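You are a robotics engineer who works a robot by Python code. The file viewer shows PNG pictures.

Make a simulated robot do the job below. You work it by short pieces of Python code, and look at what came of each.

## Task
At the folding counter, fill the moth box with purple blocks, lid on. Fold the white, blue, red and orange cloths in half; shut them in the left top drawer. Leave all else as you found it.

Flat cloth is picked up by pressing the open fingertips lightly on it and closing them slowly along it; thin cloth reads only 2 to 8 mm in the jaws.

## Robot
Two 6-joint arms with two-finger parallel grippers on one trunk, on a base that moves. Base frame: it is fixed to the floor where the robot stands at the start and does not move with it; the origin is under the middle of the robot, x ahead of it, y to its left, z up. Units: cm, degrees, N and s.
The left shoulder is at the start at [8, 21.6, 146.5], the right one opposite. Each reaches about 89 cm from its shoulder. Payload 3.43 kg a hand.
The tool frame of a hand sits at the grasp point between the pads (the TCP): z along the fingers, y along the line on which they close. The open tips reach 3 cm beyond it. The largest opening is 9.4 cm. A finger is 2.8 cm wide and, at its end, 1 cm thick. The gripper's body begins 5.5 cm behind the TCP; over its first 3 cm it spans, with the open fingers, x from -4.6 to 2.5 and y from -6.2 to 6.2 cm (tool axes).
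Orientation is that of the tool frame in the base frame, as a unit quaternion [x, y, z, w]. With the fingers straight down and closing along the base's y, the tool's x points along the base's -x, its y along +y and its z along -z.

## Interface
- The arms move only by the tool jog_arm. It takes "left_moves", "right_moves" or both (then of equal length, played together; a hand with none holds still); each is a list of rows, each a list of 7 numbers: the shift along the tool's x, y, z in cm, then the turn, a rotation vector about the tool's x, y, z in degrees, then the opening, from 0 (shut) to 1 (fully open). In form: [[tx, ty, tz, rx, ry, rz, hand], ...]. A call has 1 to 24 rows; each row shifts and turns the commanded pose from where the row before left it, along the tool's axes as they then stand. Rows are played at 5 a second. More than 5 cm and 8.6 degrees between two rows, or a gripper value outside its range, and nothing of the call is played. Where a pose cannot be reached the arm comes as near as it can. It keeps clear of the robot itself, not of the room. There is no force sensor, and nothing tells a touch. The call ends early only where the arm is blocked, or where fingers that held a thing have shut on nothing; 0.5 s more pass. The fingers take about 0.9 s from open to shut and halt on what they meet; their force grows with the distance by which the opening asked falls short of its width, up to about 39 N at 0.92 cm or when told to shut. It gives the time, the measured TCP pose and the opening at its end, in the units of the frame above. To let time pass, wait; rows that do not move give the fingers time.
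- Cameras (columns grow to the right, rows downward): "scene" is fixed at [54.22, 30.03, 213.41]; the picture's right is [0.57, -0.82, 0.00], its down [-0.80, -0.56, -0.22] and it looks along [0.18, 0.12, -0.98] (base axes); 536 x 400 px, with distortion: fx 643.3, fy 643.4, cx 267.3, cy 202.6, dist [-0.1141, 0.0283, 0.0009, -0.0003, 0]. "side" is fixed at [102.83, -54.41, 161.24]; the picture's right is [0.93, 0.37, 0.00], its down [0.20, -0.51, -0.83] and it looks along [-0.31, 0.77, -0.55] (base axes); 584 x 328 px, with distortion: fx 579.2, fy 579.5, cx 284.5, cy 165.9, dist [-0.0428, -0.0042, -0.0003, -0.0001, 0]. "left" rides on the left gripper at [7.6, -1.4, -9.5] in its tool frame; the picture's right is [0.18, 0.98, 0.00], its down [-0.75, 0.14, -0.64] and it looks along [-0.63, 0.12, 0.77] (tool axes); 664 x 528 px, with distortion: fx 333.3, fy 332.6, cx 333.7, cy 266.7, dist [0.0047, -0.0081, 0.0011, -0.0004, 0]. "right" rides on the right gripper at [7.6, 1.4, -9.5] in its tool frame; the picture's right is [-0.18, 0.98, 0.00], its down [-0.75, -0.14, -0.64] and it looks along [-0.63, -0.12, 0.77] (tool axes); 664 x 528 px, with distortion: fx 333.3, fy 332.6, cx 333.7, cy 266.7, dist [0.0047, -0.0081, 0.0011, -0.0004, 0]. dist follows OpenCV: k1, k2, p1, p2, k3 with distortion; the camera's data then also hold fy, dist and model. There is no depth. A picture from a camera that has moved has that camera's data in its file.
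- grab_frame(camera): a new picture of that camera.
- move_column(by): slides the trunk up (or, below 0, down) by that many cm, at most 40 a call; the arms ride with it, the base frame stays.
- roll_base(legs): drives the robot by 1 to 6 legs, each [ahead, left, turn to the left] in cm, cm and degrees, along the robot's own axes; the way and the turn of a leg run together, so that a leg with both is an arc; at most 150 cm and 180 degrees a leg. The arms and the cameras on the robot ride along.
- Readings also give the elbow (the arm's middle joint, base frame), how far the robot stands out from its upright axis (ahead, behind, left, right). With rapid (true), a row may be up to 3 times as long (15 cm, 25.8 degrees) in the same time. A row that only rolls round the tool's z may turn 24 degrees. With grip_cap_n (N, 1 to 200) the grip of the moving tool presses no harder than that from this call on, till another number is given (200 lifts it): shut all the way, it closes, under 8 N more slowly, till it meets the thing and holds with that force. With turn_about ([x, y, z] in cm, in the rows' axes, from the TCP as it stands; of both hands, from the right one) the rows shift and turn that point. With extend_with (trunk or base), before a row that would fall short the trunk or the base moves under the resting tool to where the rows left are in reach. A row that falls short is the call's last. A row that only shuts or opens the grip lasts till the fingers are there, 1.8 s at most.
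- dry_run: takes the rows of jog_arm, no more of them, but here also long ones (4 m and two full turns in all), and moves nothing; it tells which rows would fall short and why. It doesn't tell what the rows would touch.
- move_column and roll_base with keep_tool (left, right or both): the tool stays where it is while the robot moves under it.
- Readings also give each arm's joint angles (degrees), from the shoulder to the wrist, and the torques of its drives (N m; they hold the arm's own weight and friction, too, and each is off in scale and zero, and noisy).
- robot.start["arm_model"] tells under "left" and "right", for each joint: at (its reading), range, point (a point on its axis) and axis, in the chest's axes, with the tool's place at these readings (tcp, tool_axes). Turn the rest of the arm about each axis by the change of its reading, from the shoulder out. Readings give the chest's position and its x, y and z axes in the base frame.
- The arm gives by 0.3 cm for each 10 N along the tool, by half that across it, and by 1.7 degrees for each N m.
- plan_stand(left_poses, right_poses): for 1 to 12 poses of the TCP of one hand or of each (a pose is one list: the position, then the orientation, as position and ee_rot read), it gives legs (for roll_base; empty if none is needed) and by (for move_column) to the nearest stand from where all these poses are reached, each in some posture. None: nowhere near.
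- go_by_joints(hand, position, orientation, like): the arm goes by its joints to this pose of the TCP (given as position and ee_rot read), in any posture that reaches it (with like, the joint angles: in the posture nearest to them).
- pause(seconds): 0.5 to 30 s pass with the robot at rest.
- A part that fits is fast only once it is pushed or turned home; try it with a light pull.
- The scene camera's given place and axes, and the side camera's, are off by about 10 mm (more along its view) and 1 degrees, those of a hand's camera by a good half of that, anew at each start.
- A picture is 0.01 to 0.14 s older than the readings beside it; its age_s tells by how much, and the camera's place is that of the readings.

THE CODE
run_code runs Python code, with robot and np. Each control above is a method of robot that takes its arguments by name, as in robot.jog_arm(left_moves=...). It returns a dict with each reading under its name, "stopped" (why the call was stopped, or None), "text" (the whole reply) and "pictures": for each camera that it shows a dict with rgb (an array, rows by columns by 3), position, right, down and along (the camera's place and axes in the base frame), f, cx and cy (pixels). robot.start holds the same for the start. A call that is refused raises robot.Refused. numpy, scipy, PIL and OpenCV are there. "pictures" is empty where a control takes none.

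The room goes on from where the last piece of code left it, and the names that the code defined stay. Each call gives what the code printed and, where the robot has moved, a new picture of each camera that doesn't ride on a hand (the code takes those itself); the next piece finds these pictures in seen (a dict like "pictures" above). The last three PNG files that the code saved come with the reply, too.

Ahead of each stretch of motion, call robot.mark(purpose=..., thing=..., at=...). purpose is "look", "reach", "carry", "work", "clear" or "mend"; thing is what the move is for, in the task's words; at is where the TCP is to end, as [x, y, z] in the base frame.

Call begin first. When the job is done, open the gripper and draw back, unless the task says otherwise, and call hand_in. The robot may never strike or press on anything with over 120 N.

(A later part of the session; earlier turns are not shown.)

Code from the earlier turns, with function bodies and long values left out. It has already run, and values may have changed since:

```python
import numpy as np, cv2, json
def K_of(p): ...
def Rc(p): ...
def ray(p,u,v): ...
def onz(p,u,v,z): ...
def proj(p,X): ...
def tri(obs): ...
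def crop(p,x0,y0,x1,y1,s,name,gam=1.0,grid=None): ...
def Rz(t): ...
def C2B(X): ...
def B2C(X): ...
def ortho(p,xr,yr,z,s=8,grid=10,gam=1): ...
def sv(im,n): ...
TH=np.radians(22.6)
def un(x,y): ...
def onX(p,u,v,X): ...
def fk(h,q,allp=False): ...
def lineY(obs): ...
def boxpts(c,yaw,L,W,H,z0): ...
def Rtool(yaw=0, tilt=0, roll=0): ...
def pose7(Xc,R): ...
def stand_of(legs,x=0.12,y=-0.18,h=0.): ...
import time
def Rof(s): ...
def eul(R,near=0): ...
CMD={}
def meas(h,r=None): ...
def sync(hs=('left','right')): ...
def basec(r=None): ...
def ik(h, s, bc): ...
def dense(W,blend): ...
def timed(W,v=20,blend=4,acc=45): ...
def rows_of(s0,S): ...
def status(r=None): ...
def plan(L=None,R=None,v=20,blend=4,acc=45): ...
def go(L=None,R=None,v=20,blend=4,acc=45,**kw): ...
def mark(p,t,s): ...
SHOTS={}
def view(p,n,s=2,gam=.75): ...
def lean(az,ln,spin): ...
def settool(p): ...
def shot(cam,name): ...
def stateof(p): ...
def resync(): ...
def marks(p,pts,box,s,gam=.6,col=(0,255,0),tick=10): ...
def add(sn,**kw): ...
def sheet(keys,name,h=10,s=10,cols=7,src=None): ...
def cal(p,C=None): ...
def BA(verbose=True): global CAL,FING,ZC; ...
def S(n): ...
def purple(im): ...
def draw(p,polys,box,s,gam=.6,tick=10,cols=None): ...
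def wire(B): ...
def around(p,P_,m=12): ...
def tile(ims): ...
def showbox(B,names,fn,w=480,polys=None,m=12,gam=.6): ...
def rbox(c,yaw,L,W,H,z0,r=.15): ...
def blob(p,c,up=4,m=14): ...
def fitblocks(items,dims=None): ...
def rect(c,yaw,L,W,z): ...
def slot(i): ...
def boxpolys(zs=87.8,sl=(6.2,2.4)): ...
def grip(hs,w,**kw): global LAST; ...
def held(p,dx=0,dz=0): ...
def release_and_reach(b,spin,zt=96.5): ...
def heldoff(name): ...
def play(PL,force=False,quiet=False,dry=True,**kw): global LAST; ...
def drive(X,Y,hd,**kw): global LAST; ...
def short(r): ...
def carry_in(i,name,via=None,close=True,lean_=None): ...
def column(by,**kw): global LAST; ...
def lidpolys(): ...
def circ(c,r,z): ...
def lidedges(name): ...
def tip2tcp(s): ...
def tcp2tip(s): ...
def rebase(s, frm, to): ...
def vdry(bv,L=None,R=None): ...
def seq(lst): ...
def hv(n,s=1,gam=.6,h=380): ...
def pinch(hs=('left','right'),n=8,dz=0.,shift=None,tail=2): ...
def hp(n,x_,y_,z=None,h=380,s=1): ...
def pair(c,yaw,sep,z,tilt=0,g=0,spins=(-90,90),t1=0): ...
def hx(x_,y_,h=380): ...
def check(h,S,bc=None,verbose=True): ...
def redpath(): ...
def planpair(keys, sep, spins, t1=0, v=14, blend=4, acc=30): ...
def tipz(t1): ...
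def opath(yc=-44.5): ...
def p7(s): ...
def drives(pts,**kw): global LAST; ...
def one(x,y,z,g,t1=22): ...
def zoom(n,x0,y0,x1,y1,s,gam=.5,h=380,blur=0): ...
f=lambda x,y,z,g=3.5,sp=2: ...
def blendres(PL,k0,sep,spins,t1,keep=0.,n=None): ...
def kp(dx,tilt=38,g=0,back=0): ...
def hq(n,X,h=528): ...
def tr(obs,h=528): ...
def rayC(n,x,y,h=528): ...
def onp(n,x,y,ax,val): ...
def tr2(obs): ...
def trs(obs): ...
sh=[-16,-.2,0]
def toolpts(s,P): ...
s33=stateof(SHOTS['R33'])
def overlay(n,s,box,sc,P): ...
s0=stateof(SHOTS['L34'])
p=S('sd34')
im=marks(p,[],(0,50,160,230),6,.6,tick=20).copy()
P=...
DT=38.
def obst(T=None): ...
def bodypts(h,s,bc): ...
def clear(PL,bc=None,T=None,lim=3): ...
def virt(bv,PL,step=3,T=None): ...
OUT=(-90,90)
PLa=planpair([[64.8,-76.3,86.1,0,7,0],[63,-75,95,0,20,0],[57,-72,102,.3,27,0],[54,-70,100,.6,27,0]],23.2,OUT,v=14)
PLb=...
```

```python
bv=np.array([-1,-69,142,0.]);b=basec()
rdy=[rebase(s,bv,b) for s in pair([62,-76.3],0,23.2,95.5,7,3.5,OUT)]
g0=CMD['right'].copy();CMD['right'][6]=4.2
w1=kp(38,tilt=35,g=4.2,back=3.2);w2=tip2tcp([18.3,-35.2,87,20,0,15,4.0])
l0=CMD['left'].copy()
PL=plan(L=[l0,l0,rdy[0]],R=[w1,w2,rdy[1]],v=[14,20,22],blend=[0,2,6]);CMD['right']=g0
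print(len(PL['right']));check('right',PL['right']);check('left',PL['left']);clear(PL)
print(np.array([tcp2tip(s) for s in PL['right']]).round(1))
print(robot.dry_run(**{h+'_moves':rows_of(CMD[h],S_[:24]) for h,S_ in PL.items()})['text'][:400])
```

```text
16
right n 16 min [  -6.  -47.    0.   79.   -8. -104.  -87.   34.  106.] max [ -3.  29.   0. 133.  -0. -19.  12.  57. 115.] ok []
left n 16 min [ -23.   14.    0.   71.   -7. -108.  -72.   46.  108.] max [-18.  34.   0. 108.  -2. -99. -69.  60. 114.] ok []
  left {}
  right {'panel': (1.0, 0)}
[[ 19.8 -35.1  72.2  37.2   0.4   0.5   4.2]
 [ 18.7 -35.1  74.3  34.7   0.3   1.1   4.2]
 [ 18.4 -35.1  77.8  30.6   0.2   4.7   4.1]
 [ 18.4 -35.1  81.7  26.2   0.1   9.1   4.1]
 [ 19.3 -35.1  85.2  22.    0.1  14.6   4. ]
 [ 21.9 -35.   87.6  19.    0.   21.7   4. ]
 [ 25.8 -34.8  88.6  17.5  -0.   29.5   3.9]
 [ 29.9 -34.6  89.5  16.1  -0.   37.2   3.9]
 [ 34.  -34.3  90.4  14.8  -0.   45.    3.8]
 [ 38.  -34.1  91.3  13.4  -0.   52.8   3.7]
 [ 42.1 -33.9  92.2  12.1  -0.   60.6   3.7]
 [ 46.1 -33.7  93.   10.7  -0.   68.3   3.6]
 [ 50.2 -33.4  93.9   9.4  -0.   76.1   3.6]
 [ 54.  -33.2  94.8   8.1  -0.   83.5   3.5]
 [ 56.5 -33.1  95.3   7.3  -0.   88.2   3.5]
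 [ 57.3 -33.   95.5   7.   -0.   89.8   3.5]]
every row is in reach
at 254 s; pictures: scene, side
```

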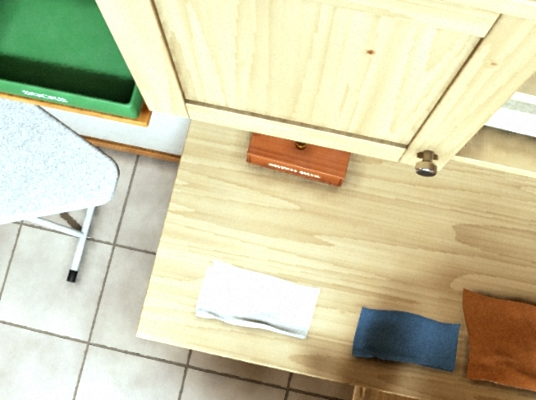

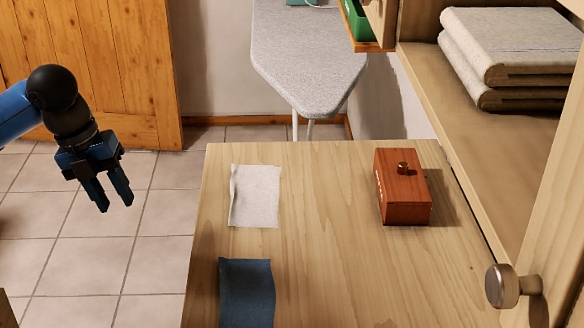

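```python
mark('clear','left top drawer knob',w2)
grip('right',4.2)
w2=tip2tcp([18.0,-35.2,89,20,0,18,4.0])
PL=plan(L=[l0,l0,rdy[0]],R=[w1,w2,rdy[1]],v=[14,20,22],blend=[0,2,6]);clear(PL)
play(PL,grip_cap_n=200)
shot('left','L36');shot('right','R36')
mark('reach','red cloth',[64.5,-76.3,89])
drives([(-1,-69,0)])
shot('left','L37');shot('right','R37')
sv(tile([hv('L36',h=528),hv('R36',h=528)]),'a.png')
sv(tile([hv('L37',h=528),hv('R37',h=528)]),'b.png')
sv(tile([ortho(S('L37'),(56,90),(-80,-52),ZC,s=22,grid=5,gam=.6),ortho(S('R37'),(56,90),(-100,-72),ZC,s=22,grid=5,gam=.6)]),'c.png')
```

```text
grip [4.18] t 255.1 None
  left {}
  right {'panel': (1.0, 0)}
t 259.2 stopped None base [ -5.65 -13.76 141.98  -0.17]
  left meas [ 56.92  -9.79  98.68   7.12   0.06 -90.14   3.6 ] d [-0.11  0.04  0.21  0.12  0.08  0.04] q [-18.5, 34.0, 0.0, 71.8, -2.3, -99.0, -71.9] tq [0.81, 24.76, -0.05, 9.19, -0.14, 0.18, 0.08]
  right meas [ 56.88 -33.09  98.54   7.03  -0.    89.96   3.56] d [-0.07 -0.06  0.07  0.03  0.02  0.14] q [-2.7, 29.2, 0.0, 79.7, -0.3, -101.8, -87.6] tq [0.14, 23.94, 0.17, 9.07, -0.06, 0.25, 0.0]
t 262.8 stopped None base [ -0.79 -68.83 141.98   0.48]
  left meas [ 61.73 -64.18  98.65   7.1   -0.06 -89.37   3.6 ] d [0. 0. 0. 0. 0. 0.] q [-18.5, 33.9, 0.0, 71.8, -2.3, -99.0, -71.9] tq [0.51, 24.67, -0.21, 9.43, -0.02, 0.26, 0.02]
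  right meas [ 61.95 -87.52  98.56   7.09  -0.05  90.69   3.56] d [0. 0. 0. 0. 0. 0.] q [-2.6, 29.1, 0.0, 79.7, -0.3, -101.8, -87.6] tq [0.34, 24.04, 0.06, 8.95, -0.06, 0.24, 0.12]
[67.0, 36.0, 36.0, 37.0] []
at 263 s; pictures: scene, side, a.png, b.png, c.png
```

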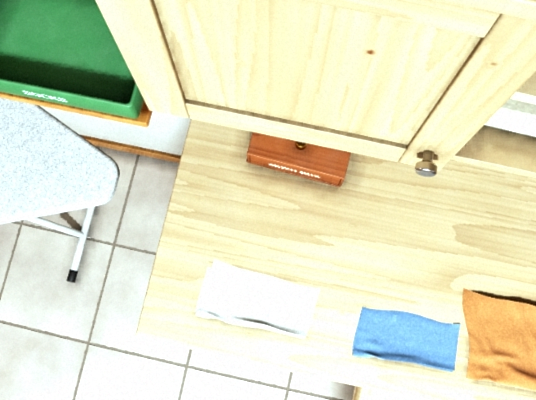

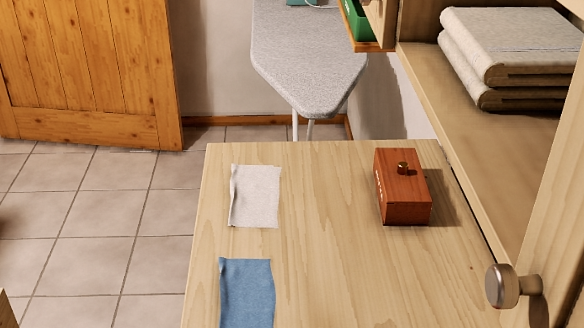

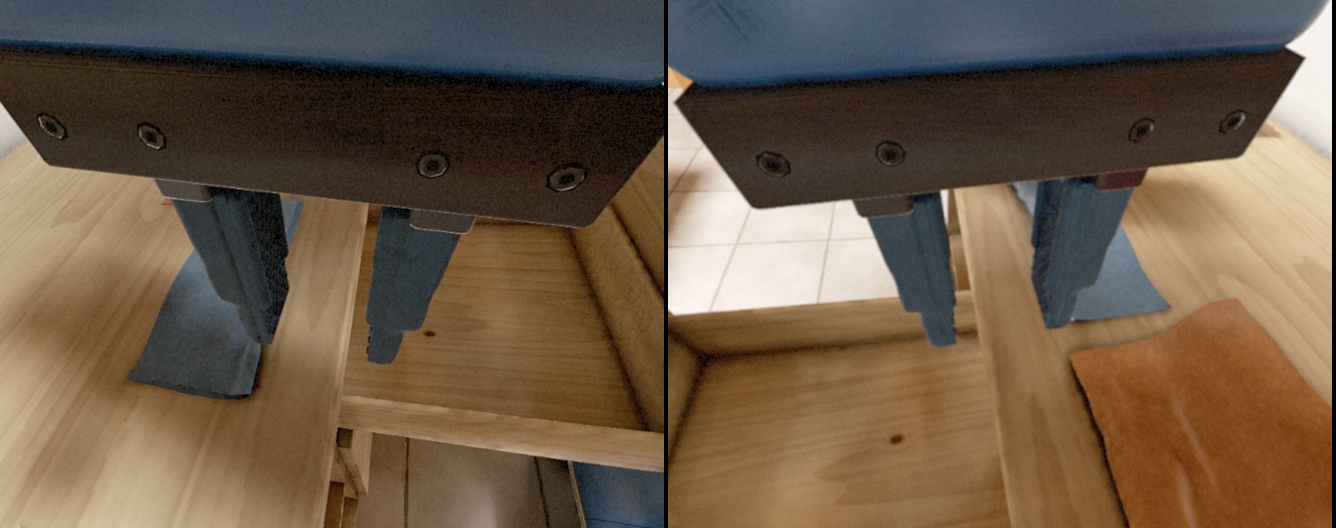

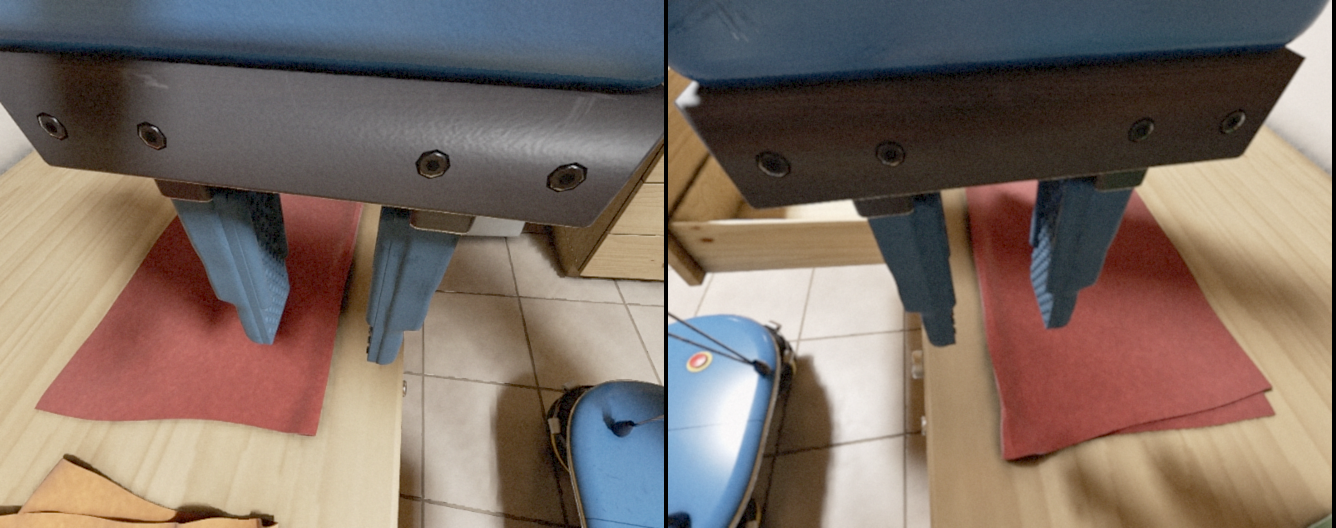

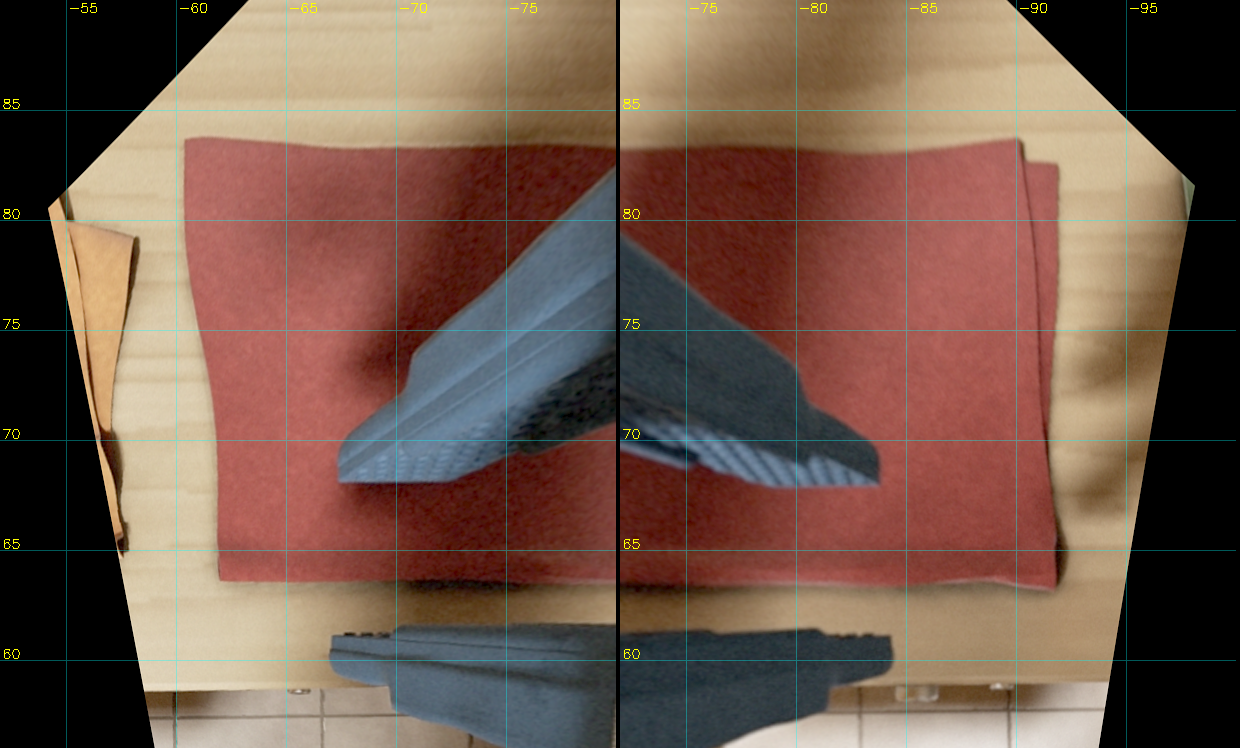

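```python
def cdown(pl,pr,g=3.5,tilt=7,z=85.95,yaw=0,roll=(0,0)):
    T_=[tip2tcp([p[0],p[1],z,tilt,ro,sp+yaw,g]) for p,sp,ro in zip((pl,pr),OUT,roll)]
    up=np.array([0,0,2.2,0,0,0,0])
    go(L=[T_[0]+up,T_[0]],R=[T_[1]+up,T_[1]],v=[14,5],blend=1.5,acc=35)
def cclose(sl,sr,dz=.15):
    PL={}
    for h,sh in (('left',sl),('right',sr)):
        s0=CMD[h];L_=[]
        for fg,fs in ((2/3,0),(1/3,1/3),(0,2/3),(0,1)):
            s=s0.copy();s[6]=s0[6]*fg;s[:2]+=np.array(sh)*fs;s[2]+=dz*fs;L_.append(s)
        PL[h]=np.array(L_)
    return play(PL,grip_cap_n=200)
mark('reach','red cloth',[64.,-76.8,89])
cdown((63.95,-65.5),(63.95,-88.2))
shot('left','L38');shot('right','R38')
mark('work','red cloth',[65.,-76.8,89])
cclose((1.2,0),(1.0,0))
shot('left','L39');shot('right','R39')
sv(tile([hv('L38',h=400),hv('R38',h=400)]),'a.png')
sv(tile([hv('L39',h=400),hv('R39',h=400)]),'b.png')
```

```text
t 264.5 stopped None base [ -1.08 -69.06 142.02   0.47]
  left meas [ 63.49 -65.57  89.28   7.19  -0.02 -89.88   3.56] d [-0.1  -0.07  0.35  0.19 -0.02  0.12] q [-19.0, 39.4, 0.0, 44.9, -2.3, -77.6, -71.0] tq [0.31, 22.62, -0.14, 6.2, 0.08, 0.01, 0.1]
  right meas [ 63.58 -88.46  89.3    7.12   0.07  90.11   3.56] d [-0.01 -0.26  0.37  0.12  0.07  0.11] q [-1.8, 31.6, 0.0, 58.6, -0.3, -83.2, -87.9] tq [0.3, 20.75, 0.57, 5.06, 0.18, 0.03, -0.05]
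t 266.9 stopped None base [ -0.9  -69.1  141.99   0.47]
  left meas [ 64.7  -65.65  89.28   7.19  -0.02 -89.88   0.18] d [-0.08 -0.15  0.2   0.19 -0.02  0.12] q [-18.7, 42.4, 0.0, 39.5, -2.3, -75.1, -71.2] tq [0.92, 24.22, -0.04, 6.69, -0.24, 0.32, 0.05]
  right meas [ 64.59 -88.39  89.14   7.13   0.08  90.21   0.18] d [ 0.01 -0.19  0.06  0.13  0.08  0.21] q [-1.8, 33.6, 0.0, 55.1, -0.2, -81.7, -87.9] tq [0.18, 24.44, 0.21, 8.65, -0.09, 0.34, 0.14]
at 267 s; pictures: scene, side, a.png, b.png
```

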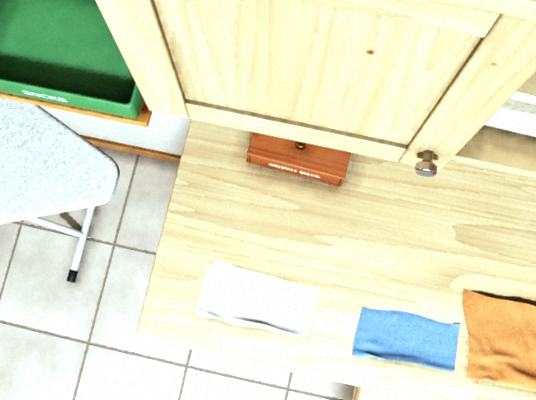

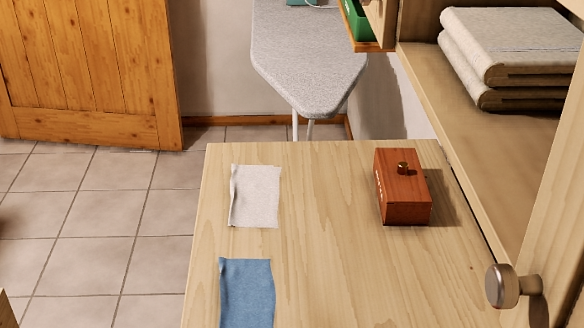

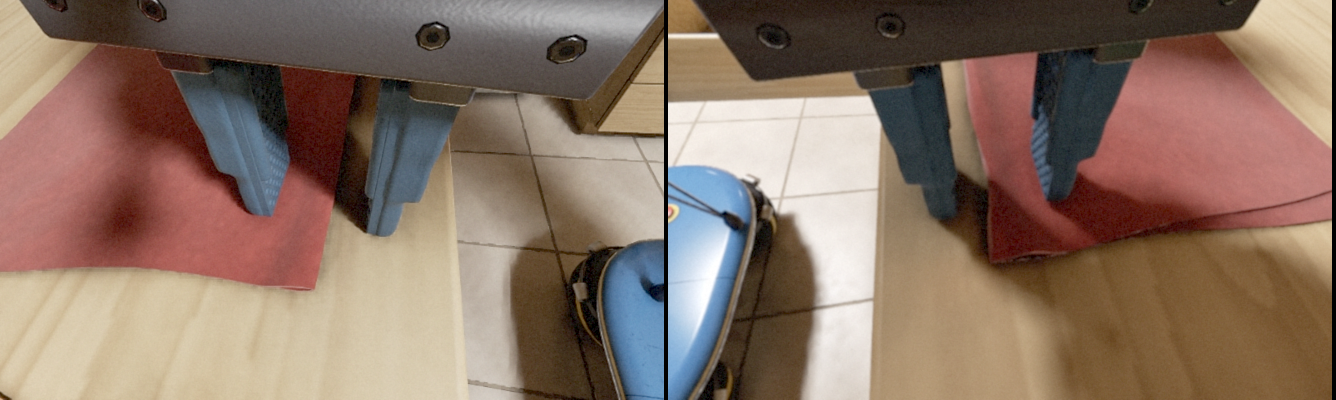

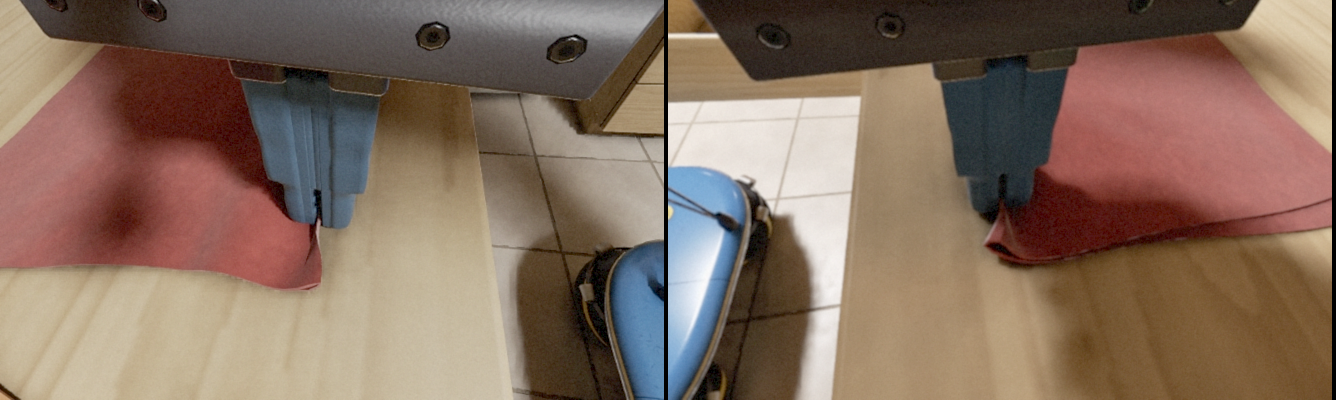

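```python
sv(tile([zoom('L39',240,160,380,310,5,gam=.6,h=400),zoom('R39',270,140,410,290,5,gam=.5,h=400)]),'a.png')
sv(tile([ortho(S('L38'),(58,80),(-72,-58),ZC,s=24,grid=5,gam=.6),ortho(S('L39'),(58,80),(-72,-58),ZC,s=24,grid=5,gam=.6),ortho(S('R38'),(58,80),(-95,-81),ZC,s=24,grid=5,gam=.6),ortho(S('R39'),(58,80),(-95,-81),ZC,s=24,grid=5,gam=.6)]),'b.png')
```

```text
at 267 s; pictures: a.png, b.png
```

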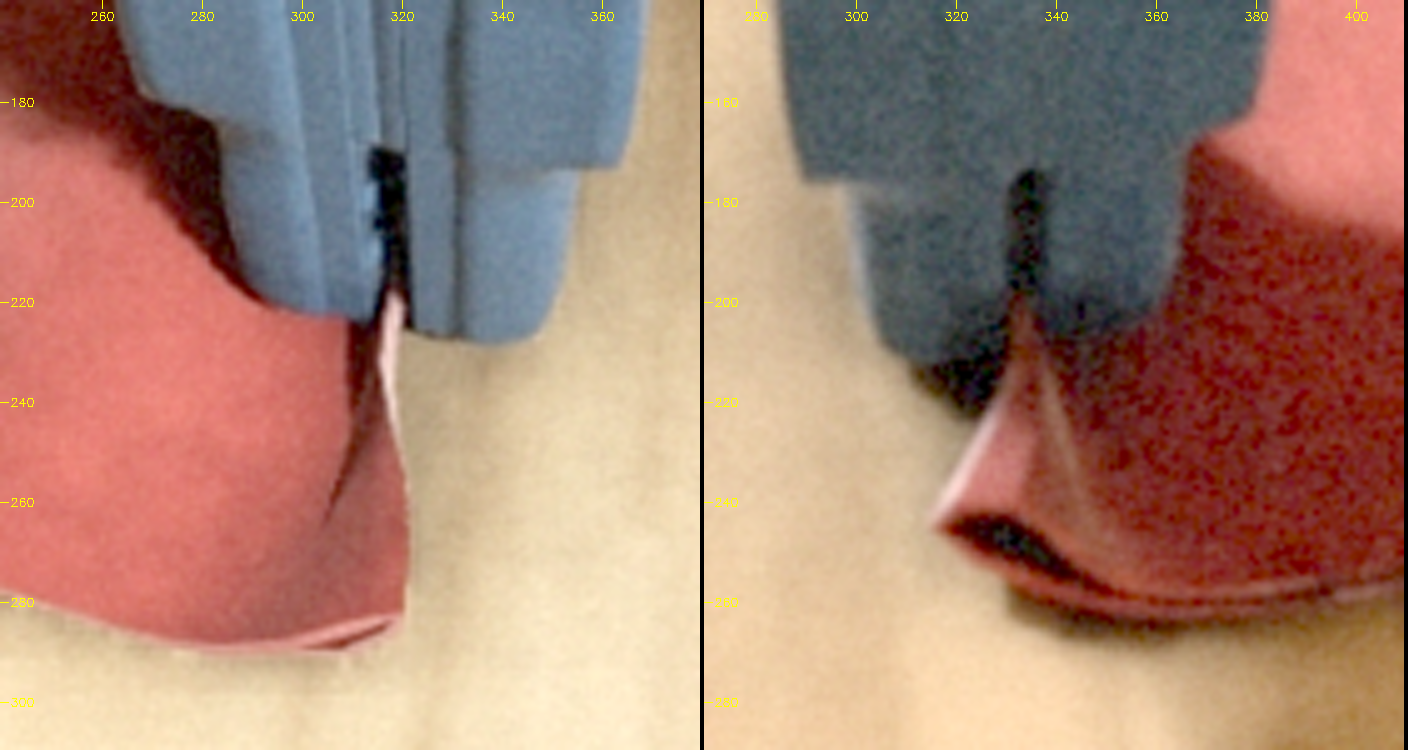

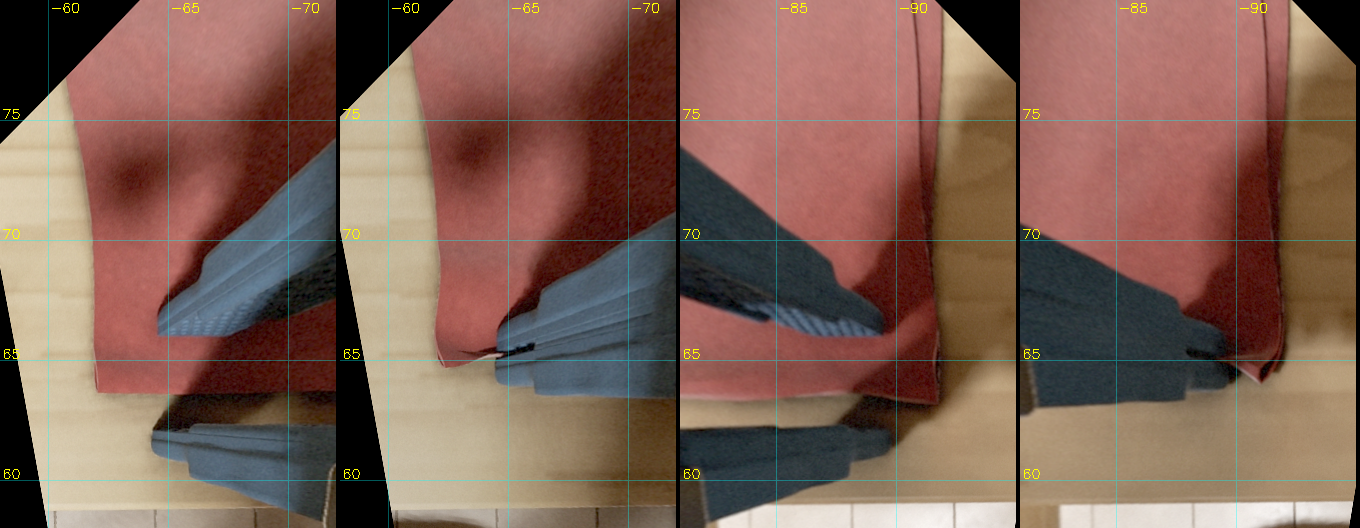

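```python
def curkey():
    a,b=tcp2tip(CMD['left']),tcp2tip(CMD['right']);c=(a+b)/2;d=a[:2]-b[:2]
    return [c[0],c[1],c[2],np.degrees(np.arctan2(-d[0],d[1])),c[3],c[6]],np.linalg.norm(d)
k0,sep=curkey();print(k0,sep)
keys=[k0,[64.3,k0[1],93,0,17,0],[58.5,k0[1]+.5,102,0,26,0],[53,k0[1]+3,102,.3,27,0],[52.5,-63.5,101,.8,27,0]]
PL=blendres(planpair(keys,sep,OUT,v=13,blend=4),k0,sep,OUT,0)
print(len(PL['left']));clear(PL)
mark('carry','red cloth',[37,-34.7,65.5])
play(PL)
shot('left','L40');shot('right','R40')
sv(tile([hv('L40',h=528),hv('R40',h=528)]),'a.png')
```

```text
[np.float64(65.05000000000001), np.float64(-76.85), np.float64(86.10000000000001), np.float64(-0.504795568555836), np.float64(7.0), np.float64(0.0)] 22.700881040171108
15
  left {'counter': (0.8, 0)}
  right {'counter': (0.8, 0)}
t 271.0 stopped None base [ -0.77 -69.1  141.98   0.47]
  left meas [ 50.94 -52.24 103.71  26.65   0.37 -89.55   0.18] d [-0.04 -0.07  0.04 -0.35  0.01 -0.26] q [-8.5, 5.6, 0.0, 120.6, -4.0, -99.7, -83.0] tq [0.65, 13.93, -0.21, 8.59, -0.22, 0.85, 0.07]
  right meas [ 51.32 -75.11 103.71  26.81   0.34  90.46   0.18] d [ 0.02 -0.24  0.04 -0.19 -0.02 -0.25] q [-23.4, 9.7, 0.0, 115.2, -10.3, -99.8, -70.8] tq [-0.07, 15.69, 0.34, 8.9, -0.08, 0.37, 0.05]
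at 271 s; pictures: scene, side, a.png
```

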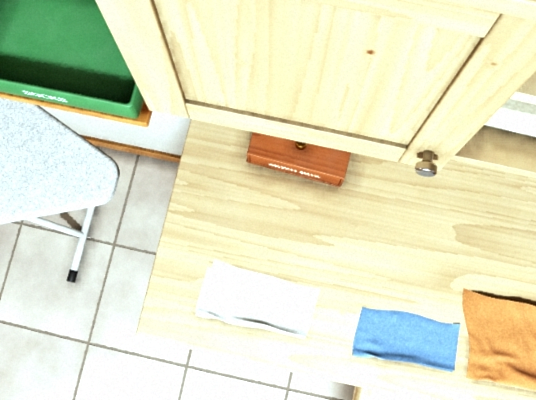

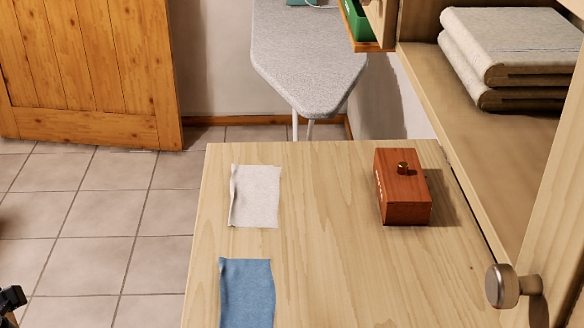

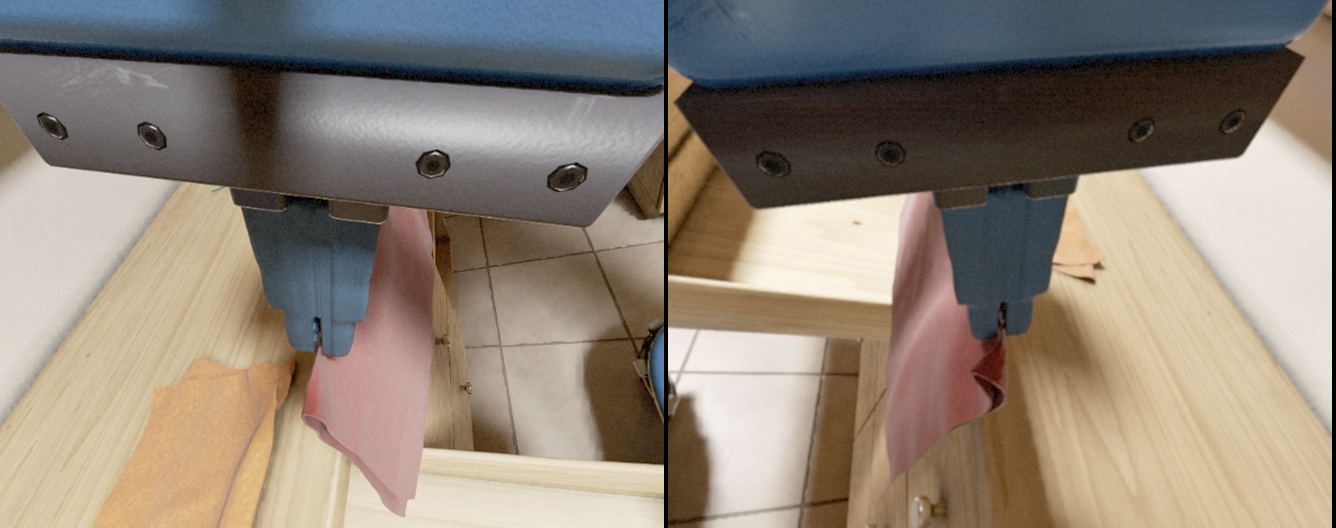

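```python
drives([(-1,-40.2,0)])
time.sleep(.6)
shot('left','L41');shot('right','R41')
sv(tile([hv('L41',h=528),hv('R41',h=528)]),'a.png')
print(curkey())
```

```text
t 275.7 stopped None base [ -1.03 -40.17 141.98   0.11]
  left meas [ 50.8  -23.7  103.7   26.68   0.07 -89.73   0.18] d [0. 0. 0. 0. 0. 0.] q [-8.6, 5.6, 0.0, 120.6, -4.1, -99.7, -82.9] tq [0.71, 13.53, 0.01, 8.83, -0.1, 0.89, 0.04]
  right meas [ 51.02 -46.54 103.72  26.71   0.22  90.23   0.18] d [0. 0. 0. 0. 0. 0.] q [-23.4, 9.7, 0.0, 115.2, -10.3, -99.8, -70.8] tq [-0.28, 16.46, -0.32, 9.13, -0.16, 0.5, -0.06]
[54.0, 36.0, 38.0, 34.0] []
([np.float64(52.280015589530045), np.float64(-35.302747187528325), np.float64(101.05029713759649), np.float64(0.4657492225292953), np.float64(26.768774389094716), np.float64(0.0)], np.float64(22.694903135565436))
at 276 s; pictures: scene, side, a.png
```

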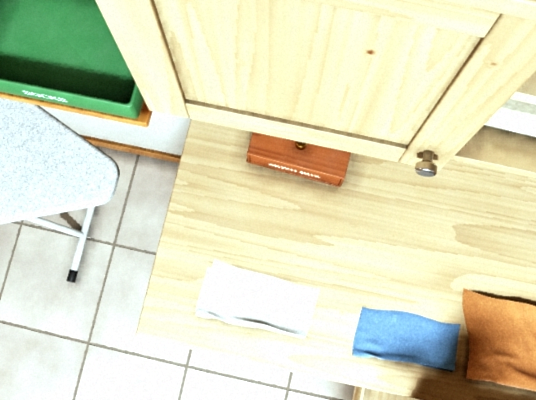

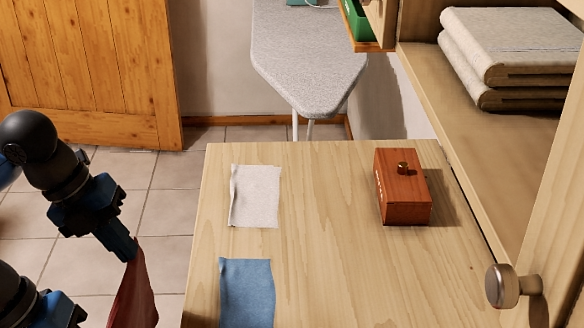

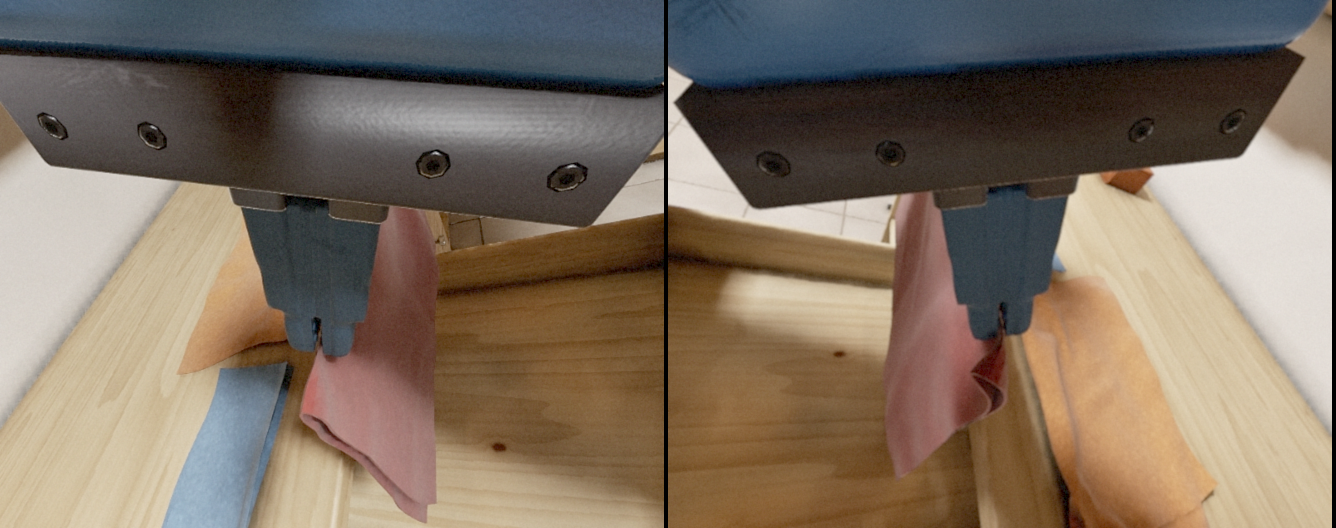

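```python
for z in (80.5,81.5,82.5): print(z,onp('L41',427,522,2,z),onp('L41',436,503,2,z),onp('R41',229,476,2,z))
print('knot',tr2([('L41',499,447),('R41',171,354)]),tr2([('L36',429,333),('R36',228,439)]))
print('walls',onp('L41',600,277,2,61.05),onp('L41',450,292,2,61.05),onp('R41',40,261,2,61.05),onp('R41',200,280,2,61.05))
sv(tile([zoom('L41',280,330,480,528,3.5,gam=.6,h=528),zoom('R41',190,300,390,500,3.5,gam=.6,h=528)]),'a.png')
```

```text
80.5 [ 53.24 -19.2   80.5 ] [ 52.58 -20.45  80.5 ] [ 53.35 -49.32  80.5 ]
81.5 [ 52.99 -19.14  81.5 ] [ 52.35 -20.35  81.5 ] [ 53.11 -49.47  81.5 ]
82.5 [ 52.73 -19.08  82.5 ] [ 52.11 -20.25  82.5 ] [ 52.86 -49.63  82.5 ]
knot (array([ 49.53, -29.48,  60.04]), [0.08, 0.08]) (array([ 49.53, -29.48,  60.17]), [0.03, 0.03])
walls [ 33.16 -53.06  61.05] [ 54.23 -53.43  61.05] [ 30.25 -16.24  61.05] [ 52.67 -15.71  61.05]
at 276 s; pictures: a.png
```

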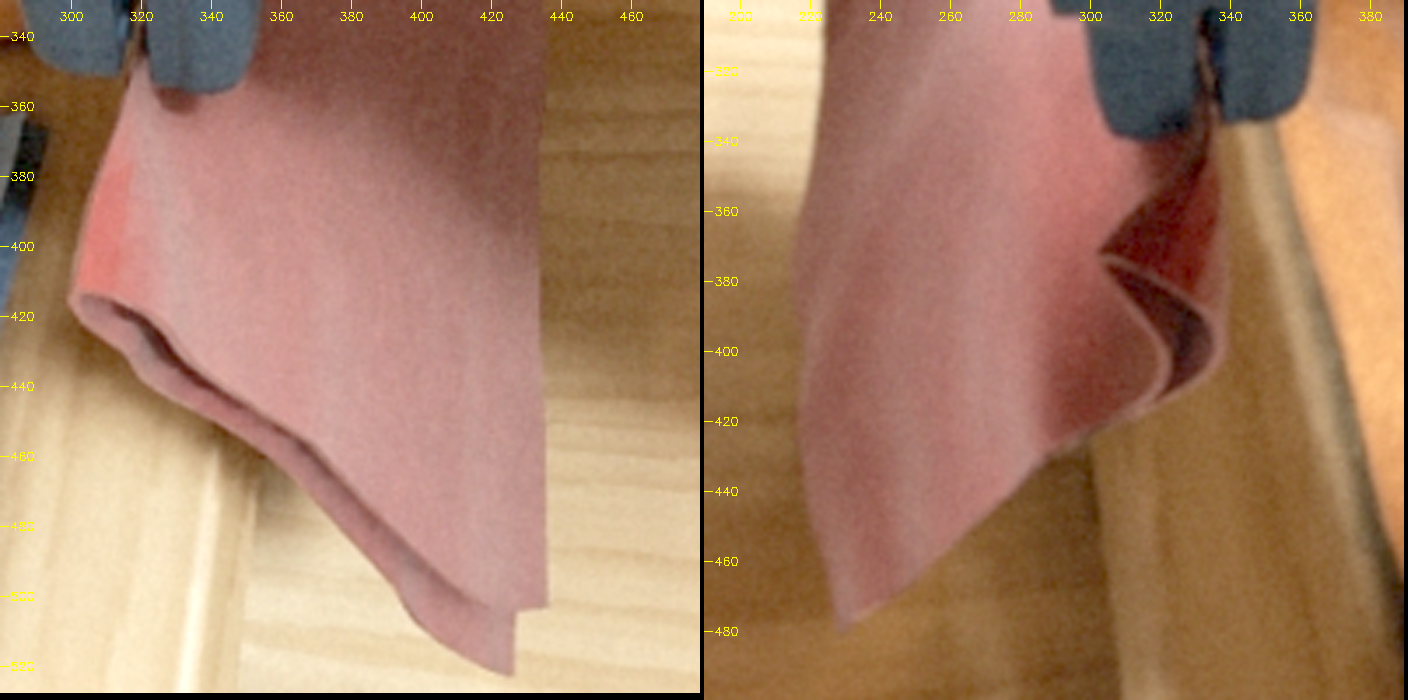

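```python
def blob(n,x,y,r=9):
    g=SHOTS[n]['rgb'][::-1,::-1].astype(float)[y-r:y+r+1,x-r:x+r+1,1];g=cv2.GaussianBlur(g,(0,0),.8);w=np.clip((np.median(g)+g.min())/2-g,0,None)
    yy,xx=np.mgrid[-r:r+1,-r:r+1];return x+(w*xx).sum()/w.sum(),y+(w*yy).sum()/w.sum()
obs=[(n,*blob(n,x,y),[0,0,0]) for n,x,y in (('L41',499,447),('R41',171,354),('L36',429,333),('R36',228,439),('R40',188,223))]
print(np.array([o[1:3] for o in obs]).round(1));print(trs(obs));print(trs(obs[:2]),trs(obs[2:4]))
print(trs([('L34',*blob('L34',309,336),[-16,-.2,0]),obs[2]]))
sv(tile([zoom('L41',430,200,664,320,3,gam=.6,h=528),zoom('R41',0,195,234,315,3,gam=.6,h=528)]),'a.png')
```

```text
[[498.8 446.6]
 [170.6 353.9]
 [429.2 333.4]
 [228.  439. ]
 [188.4 222.6]]
(array([ 49.53, -29.47,  60.16]), [0.07, 0.05, 0.04, 0.04, 0.1])
(array([ 49.51, -29.5 ,  60.12]), [0.04, 0.04]) (array([ 49.5 , -29.46,  60.09]), [0.02, 0.02])
(array([ 49.53, -29.37,  60.2 ]), [0.03, 0.03])
at 276 s; pictures: a.png
```

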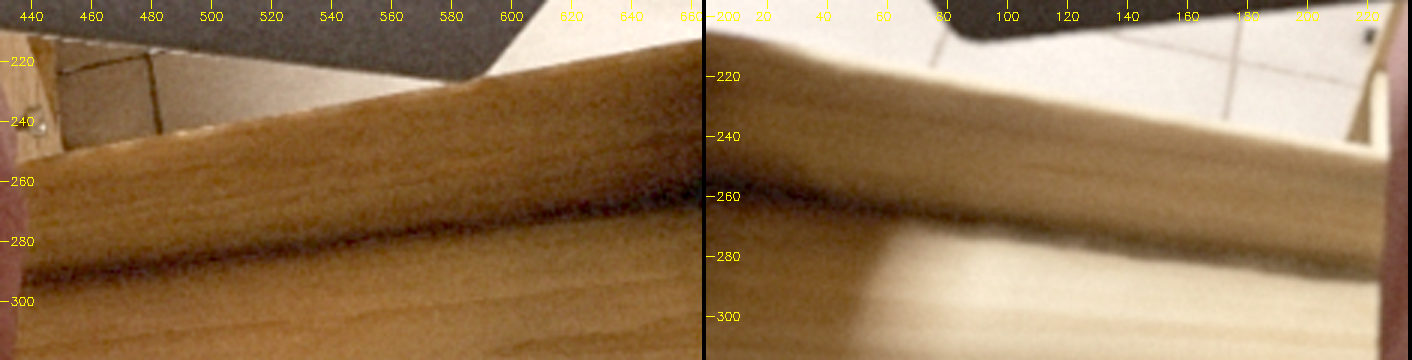

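```python
ZF=60.15
a=onp('L41',480,287,2,ZF);b=onp('R41',120,274.5,2,ZF);print(a,b,onp('L41',480,244,1,a[1]-1.1),onp('R41',120,226,1,b[1]+1.1))
print(onp('L35',603,419,2,ZF),onp('R36',33,355,2,ZF),onp('R36',8,316,2,70.3))
def obst(T=None):
    T=DT if T is None else T;f=59.75-T
    return {'counter':([58.3,-200,82.5],[120,35,85.8]),'panel':([f,-56.8,59.3],[f+2.0,-12.6,83.0]),'subfront':([f+2,-55.2,59.3],[f+3.3,-14.2,70.9]),
     'wallL':([f+2,-15.4,59.3],[70,-14.2,70.9]),'wallR':([f+2,-55.2,59.3],[70,-54,70.9]),'floor':([f+2,-55,59.3],[70,-14.4,ZF]),
     'carcL':([59.7,-13.8,0],[120,-10,82.5]),'carcR':([59.7,-200,0],[120,-55.6,82.5]),'knobR':([56.6,-81,71],[60,-77,74.2])}
k0,sep=curkey()
keys=[k0,[55.3,-34.8,91,.6,28,0],[55.8,-34.8,80.3,.6,28,0],[38.2,-35,63.2,.6,20,0],[36.0,-35,61.8,.6,15.5,0]]
PL=blendres(planpair(keys,sep,OUT,v=[14,12,10,7],blend=[0,4,1.2,2,0]),k0,sep,OUT,0)
print(len(PL['left']));clear(PL);check('left',PL['left']);check('right',PL['right'])
print(np.array([tcp2tip(s) for s in PL['left']]).round(1)[:,:4].T)
```

```text
[ 49.41 -54.41  60.15] [ 40.48 -16.11  60.15] [ 47.92 -55.51  69.79] [ 39.87 -15.01  70.29]
[ 24.55 -19.39  60.15] [ 23.74 -15.22  60.15] [ 26.09 -15.36  70.3 ]
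24
  left {'counter': (1.8, 8), 'panel': (0.6, 23), 'subfront': (1.9, 23), 'wallL': (1.5, 23), 'floor': (1.4, 23)}
  right {'counter': (1.8, 8), 'panel': (0.8, 23), 'subfront': (1.9, 23), 'wallR': (1.5, 23), 'floor': (1.4, 23)}
left n 24 min [-13.  -7.   0.  62.  -7. -98. -83.  41. 106.] max [ -8.   5.   0. 120.  -4. -39. -72.  62. 106.] ok []
right n 24 min [-34.  -1.   0.  55. -16. -99. -71.  43. 106.] max [-22.   9.   0. 114. -10. -42. -47.  64. 107.] ok []
[[ 52.4  52.9  53.6  54.4  55.   55.3  55.4  55.5  55.6  54.8  53.4  51.9
   50.5  49.   47.6  46.1  44.7  43.2  41.8  40.3  38.9  37.6  36.4  35.9]
 [-23.9 -23.8 -23.7 -23.6 -23.5 -23.5 -23.5 -23.5 -23.5 -23.5 -23.5 -23.5
  -23.5 -23.5 -23.5 -23.6 -23.6 -23.6 -23.6 -23.6 -23.6 -23.7 -23.7 -23.7]
 [100.5  98.8  96.2  93.5  90.9  88.5  86.2  83.8  81.4  79.5  78.1  76.7
   75.3  73.8  72.4  71.   69.6  68.2  66.8  65.4  64.   63.   62.1  61.8]
 [ 26.8  27.   27.3  27.6  27.9  27.9  28.   28.   28.   27.6  26.9  26.3
   25.6  25.   24.3  23.6  23.   22.3  21.7  21.   20.3  18.9  16.6  15.5]]
at 276 s; pictures: none, as the robot has not moved
```

```python
keys=[k0,[55.3,-35.1,91,.6,28,0],[55.9,-35.1,81.0,.6,28,0],[38.2,-35.2,63.2,.6,19.5,0],[36.2,-35.2,61.8,.6,15,0]]
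PL=blendres(planpair(keys,sep,OUT,v=[14.5,13,10.5,7],blend=[0,4,1.2,2,0]),k0,sep,OUT,0)
print(len(PL['left']));clear(PL)
mark('carry','red cloth',[35.4,-35.2,64.7])
play(PL)
shot('left','L42');shot('right','R42')
sv(tile([hv('L42',h=528),hv('R42',h=528)]),'a.png')
sv(tile([ortho(S('L42'),(24,62),(-36,-12),ZF+.3,s=20,grid=5,gam=.6),ortho(S('R42'),(24,62),(-58,-34),ZF+.3,s=20,grid=5,gam=.6)]),'b.png')
```

```text
23
  left {'counter': (1.6, 7), 'panel': (0.8, 22), 'subfront': (2.2, 22), 'wallL': (1.5, 22), 'floor': (1.4, 22)}
  right {'counter': (1.6, 7), 'panel': (1.1, 22), 'subfront': (2.2, 22), 'wallR': (1.5, 22), 'floor': (1.4, 22)}
t 281.4 stopped None base [ -1.03 -40.31 141.98   0.1 ]
  left meas [ 35.29 -23.72  64.66  15.05  -0.12 -89.45   0.18] d [-0.01  0.14 -0.04  0.05 -0.27 -0.03] q [-12.2, -6.5, 0.0, 61.9, -4.5, -40.8, -74.3] tq [0.65, 6.56, -0.03, 7.25, -0.17, 0.37, 0.09]
  right meas [ 35.53 -46.58  64.71  14.88   0.31  90.4    0.18] d [-0.01 -0.03  0.01 -0.12  0.16 -0.18] q [-33.0, 0.3, 0.0, 54.8, -11.5, -42.8, -49.6] tq [-0.11, 9.15, -0.16, 7.26, -0.03, 0.2, 0.04]
at 281 s; pictures: scene, side, a.png, b.png
```

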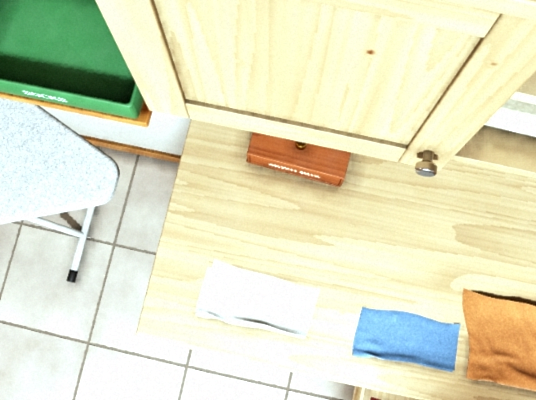

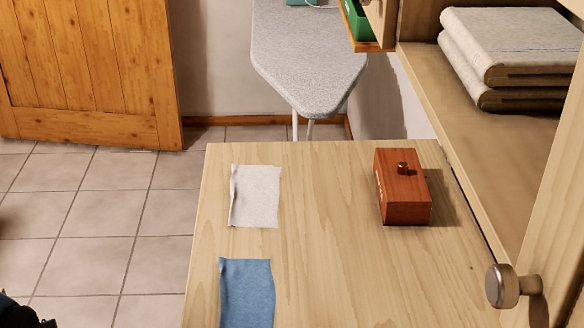

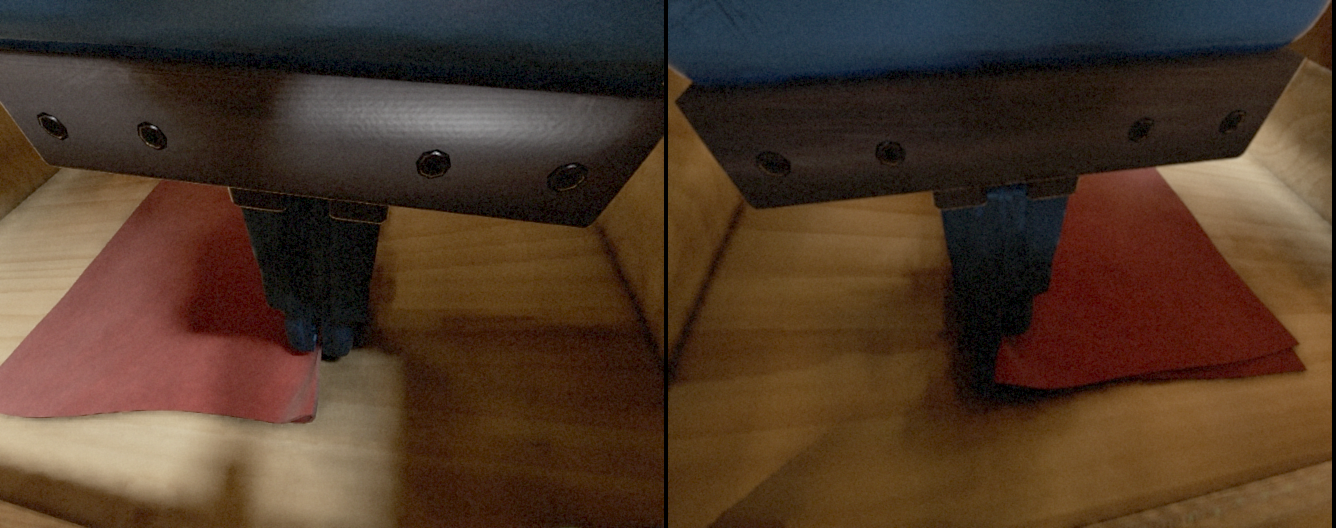

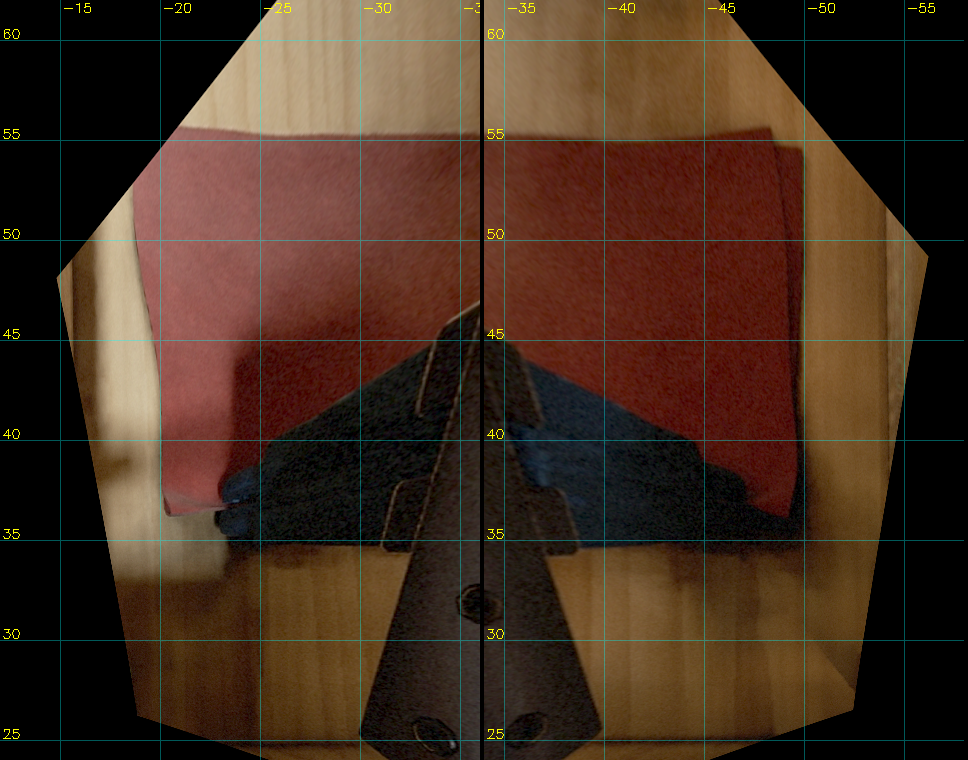

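```python
mark('clear','red cloth',[37,-35.2,75])
grip(('left','right'),2.2)
k0,sep=curkey()
W=[pair([36.2,-35.2],.6,sep,66,14,2.6,OUT),pair([41,-37],.4,22,79,12,3.5,OUT),pair([53,-42],0,20,94,9,3.5,OUT),pair([62.5,-44.3],0,19,95.5,7,3.5,OUT)]
PL=plan(L=[w[0] for w in W],R=[w[1] for w in W],v=[12,21,21,18],blend=5);print(len(PL['left']));clear(PL)
mark('reach','orange cloth',[64.5,-44.3,89])
play(PL)
shot('left','L43');shot('right','R43');shot('scene','sc43')
sv(tile([hv('L43',h=528),hv('R43',h=528)]),'a.png')
sv(tile([ortho(S('L43'),(58,90),(-46,-22),ZC+.3,s=24,grid=5,gam=.6),ortho(S('R43'),(58,90),(-64,-40),ZC+.3,s=24,grid=5,gam=.6)]),'b.png')
sv(tile([ortho(S('L43'),(24,62),(-58,-12),ZF+.3,s=14,grid=5,gam=.6),ortho(S('R43'),(24,62),(-58,-12),ZF+.3,s=14,grid=5,gam=.6)]),'c.png')
```

```text
grip [2.2, 2.2] t 282.2 None
15
  left {'panel': (1.5, 0), 'subfront': (2.6, 0), 'wallL': (2.4, 0), 'floor': (2.0, 0)}
  right {'panel': (1.7, 0), 'subfront': (2.6, 0), 'wallR': (2.4, 0), 'floor': (2.0, 0)}
t 285.7 stopped None base [ -1.05 -40.3  141.98   0.1 ]
  left meas [ 62.22 -34.71  98.45   7.03  -0.01 -90.14   3.49] d [ 0.09  0.09 -0.03  0.03 -0.01 -0.14] q [-16.9, 34.4, 0.0, 70.5, -2.0, -98.2, -73.6] tq [0.48, 24.83, 0.09, 9.3, -0.14, 0.29, 0.11]
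  right meas [ 62.08 -53.82  98.45   7.09  -0.1   89.96   3.49] d [-0.05 -0.02 -0.03  0.09 -0.1  -0.04] q [-8.6, 30.9, 0.0, 76.6, -1.2, -100.5, -81.4] tq [0.28, 24.73, 0.65, 9.84, -0.09, 0.34, 0.08]
at 286 s; pictures: scene, side, a.png, b.png, c.png
```

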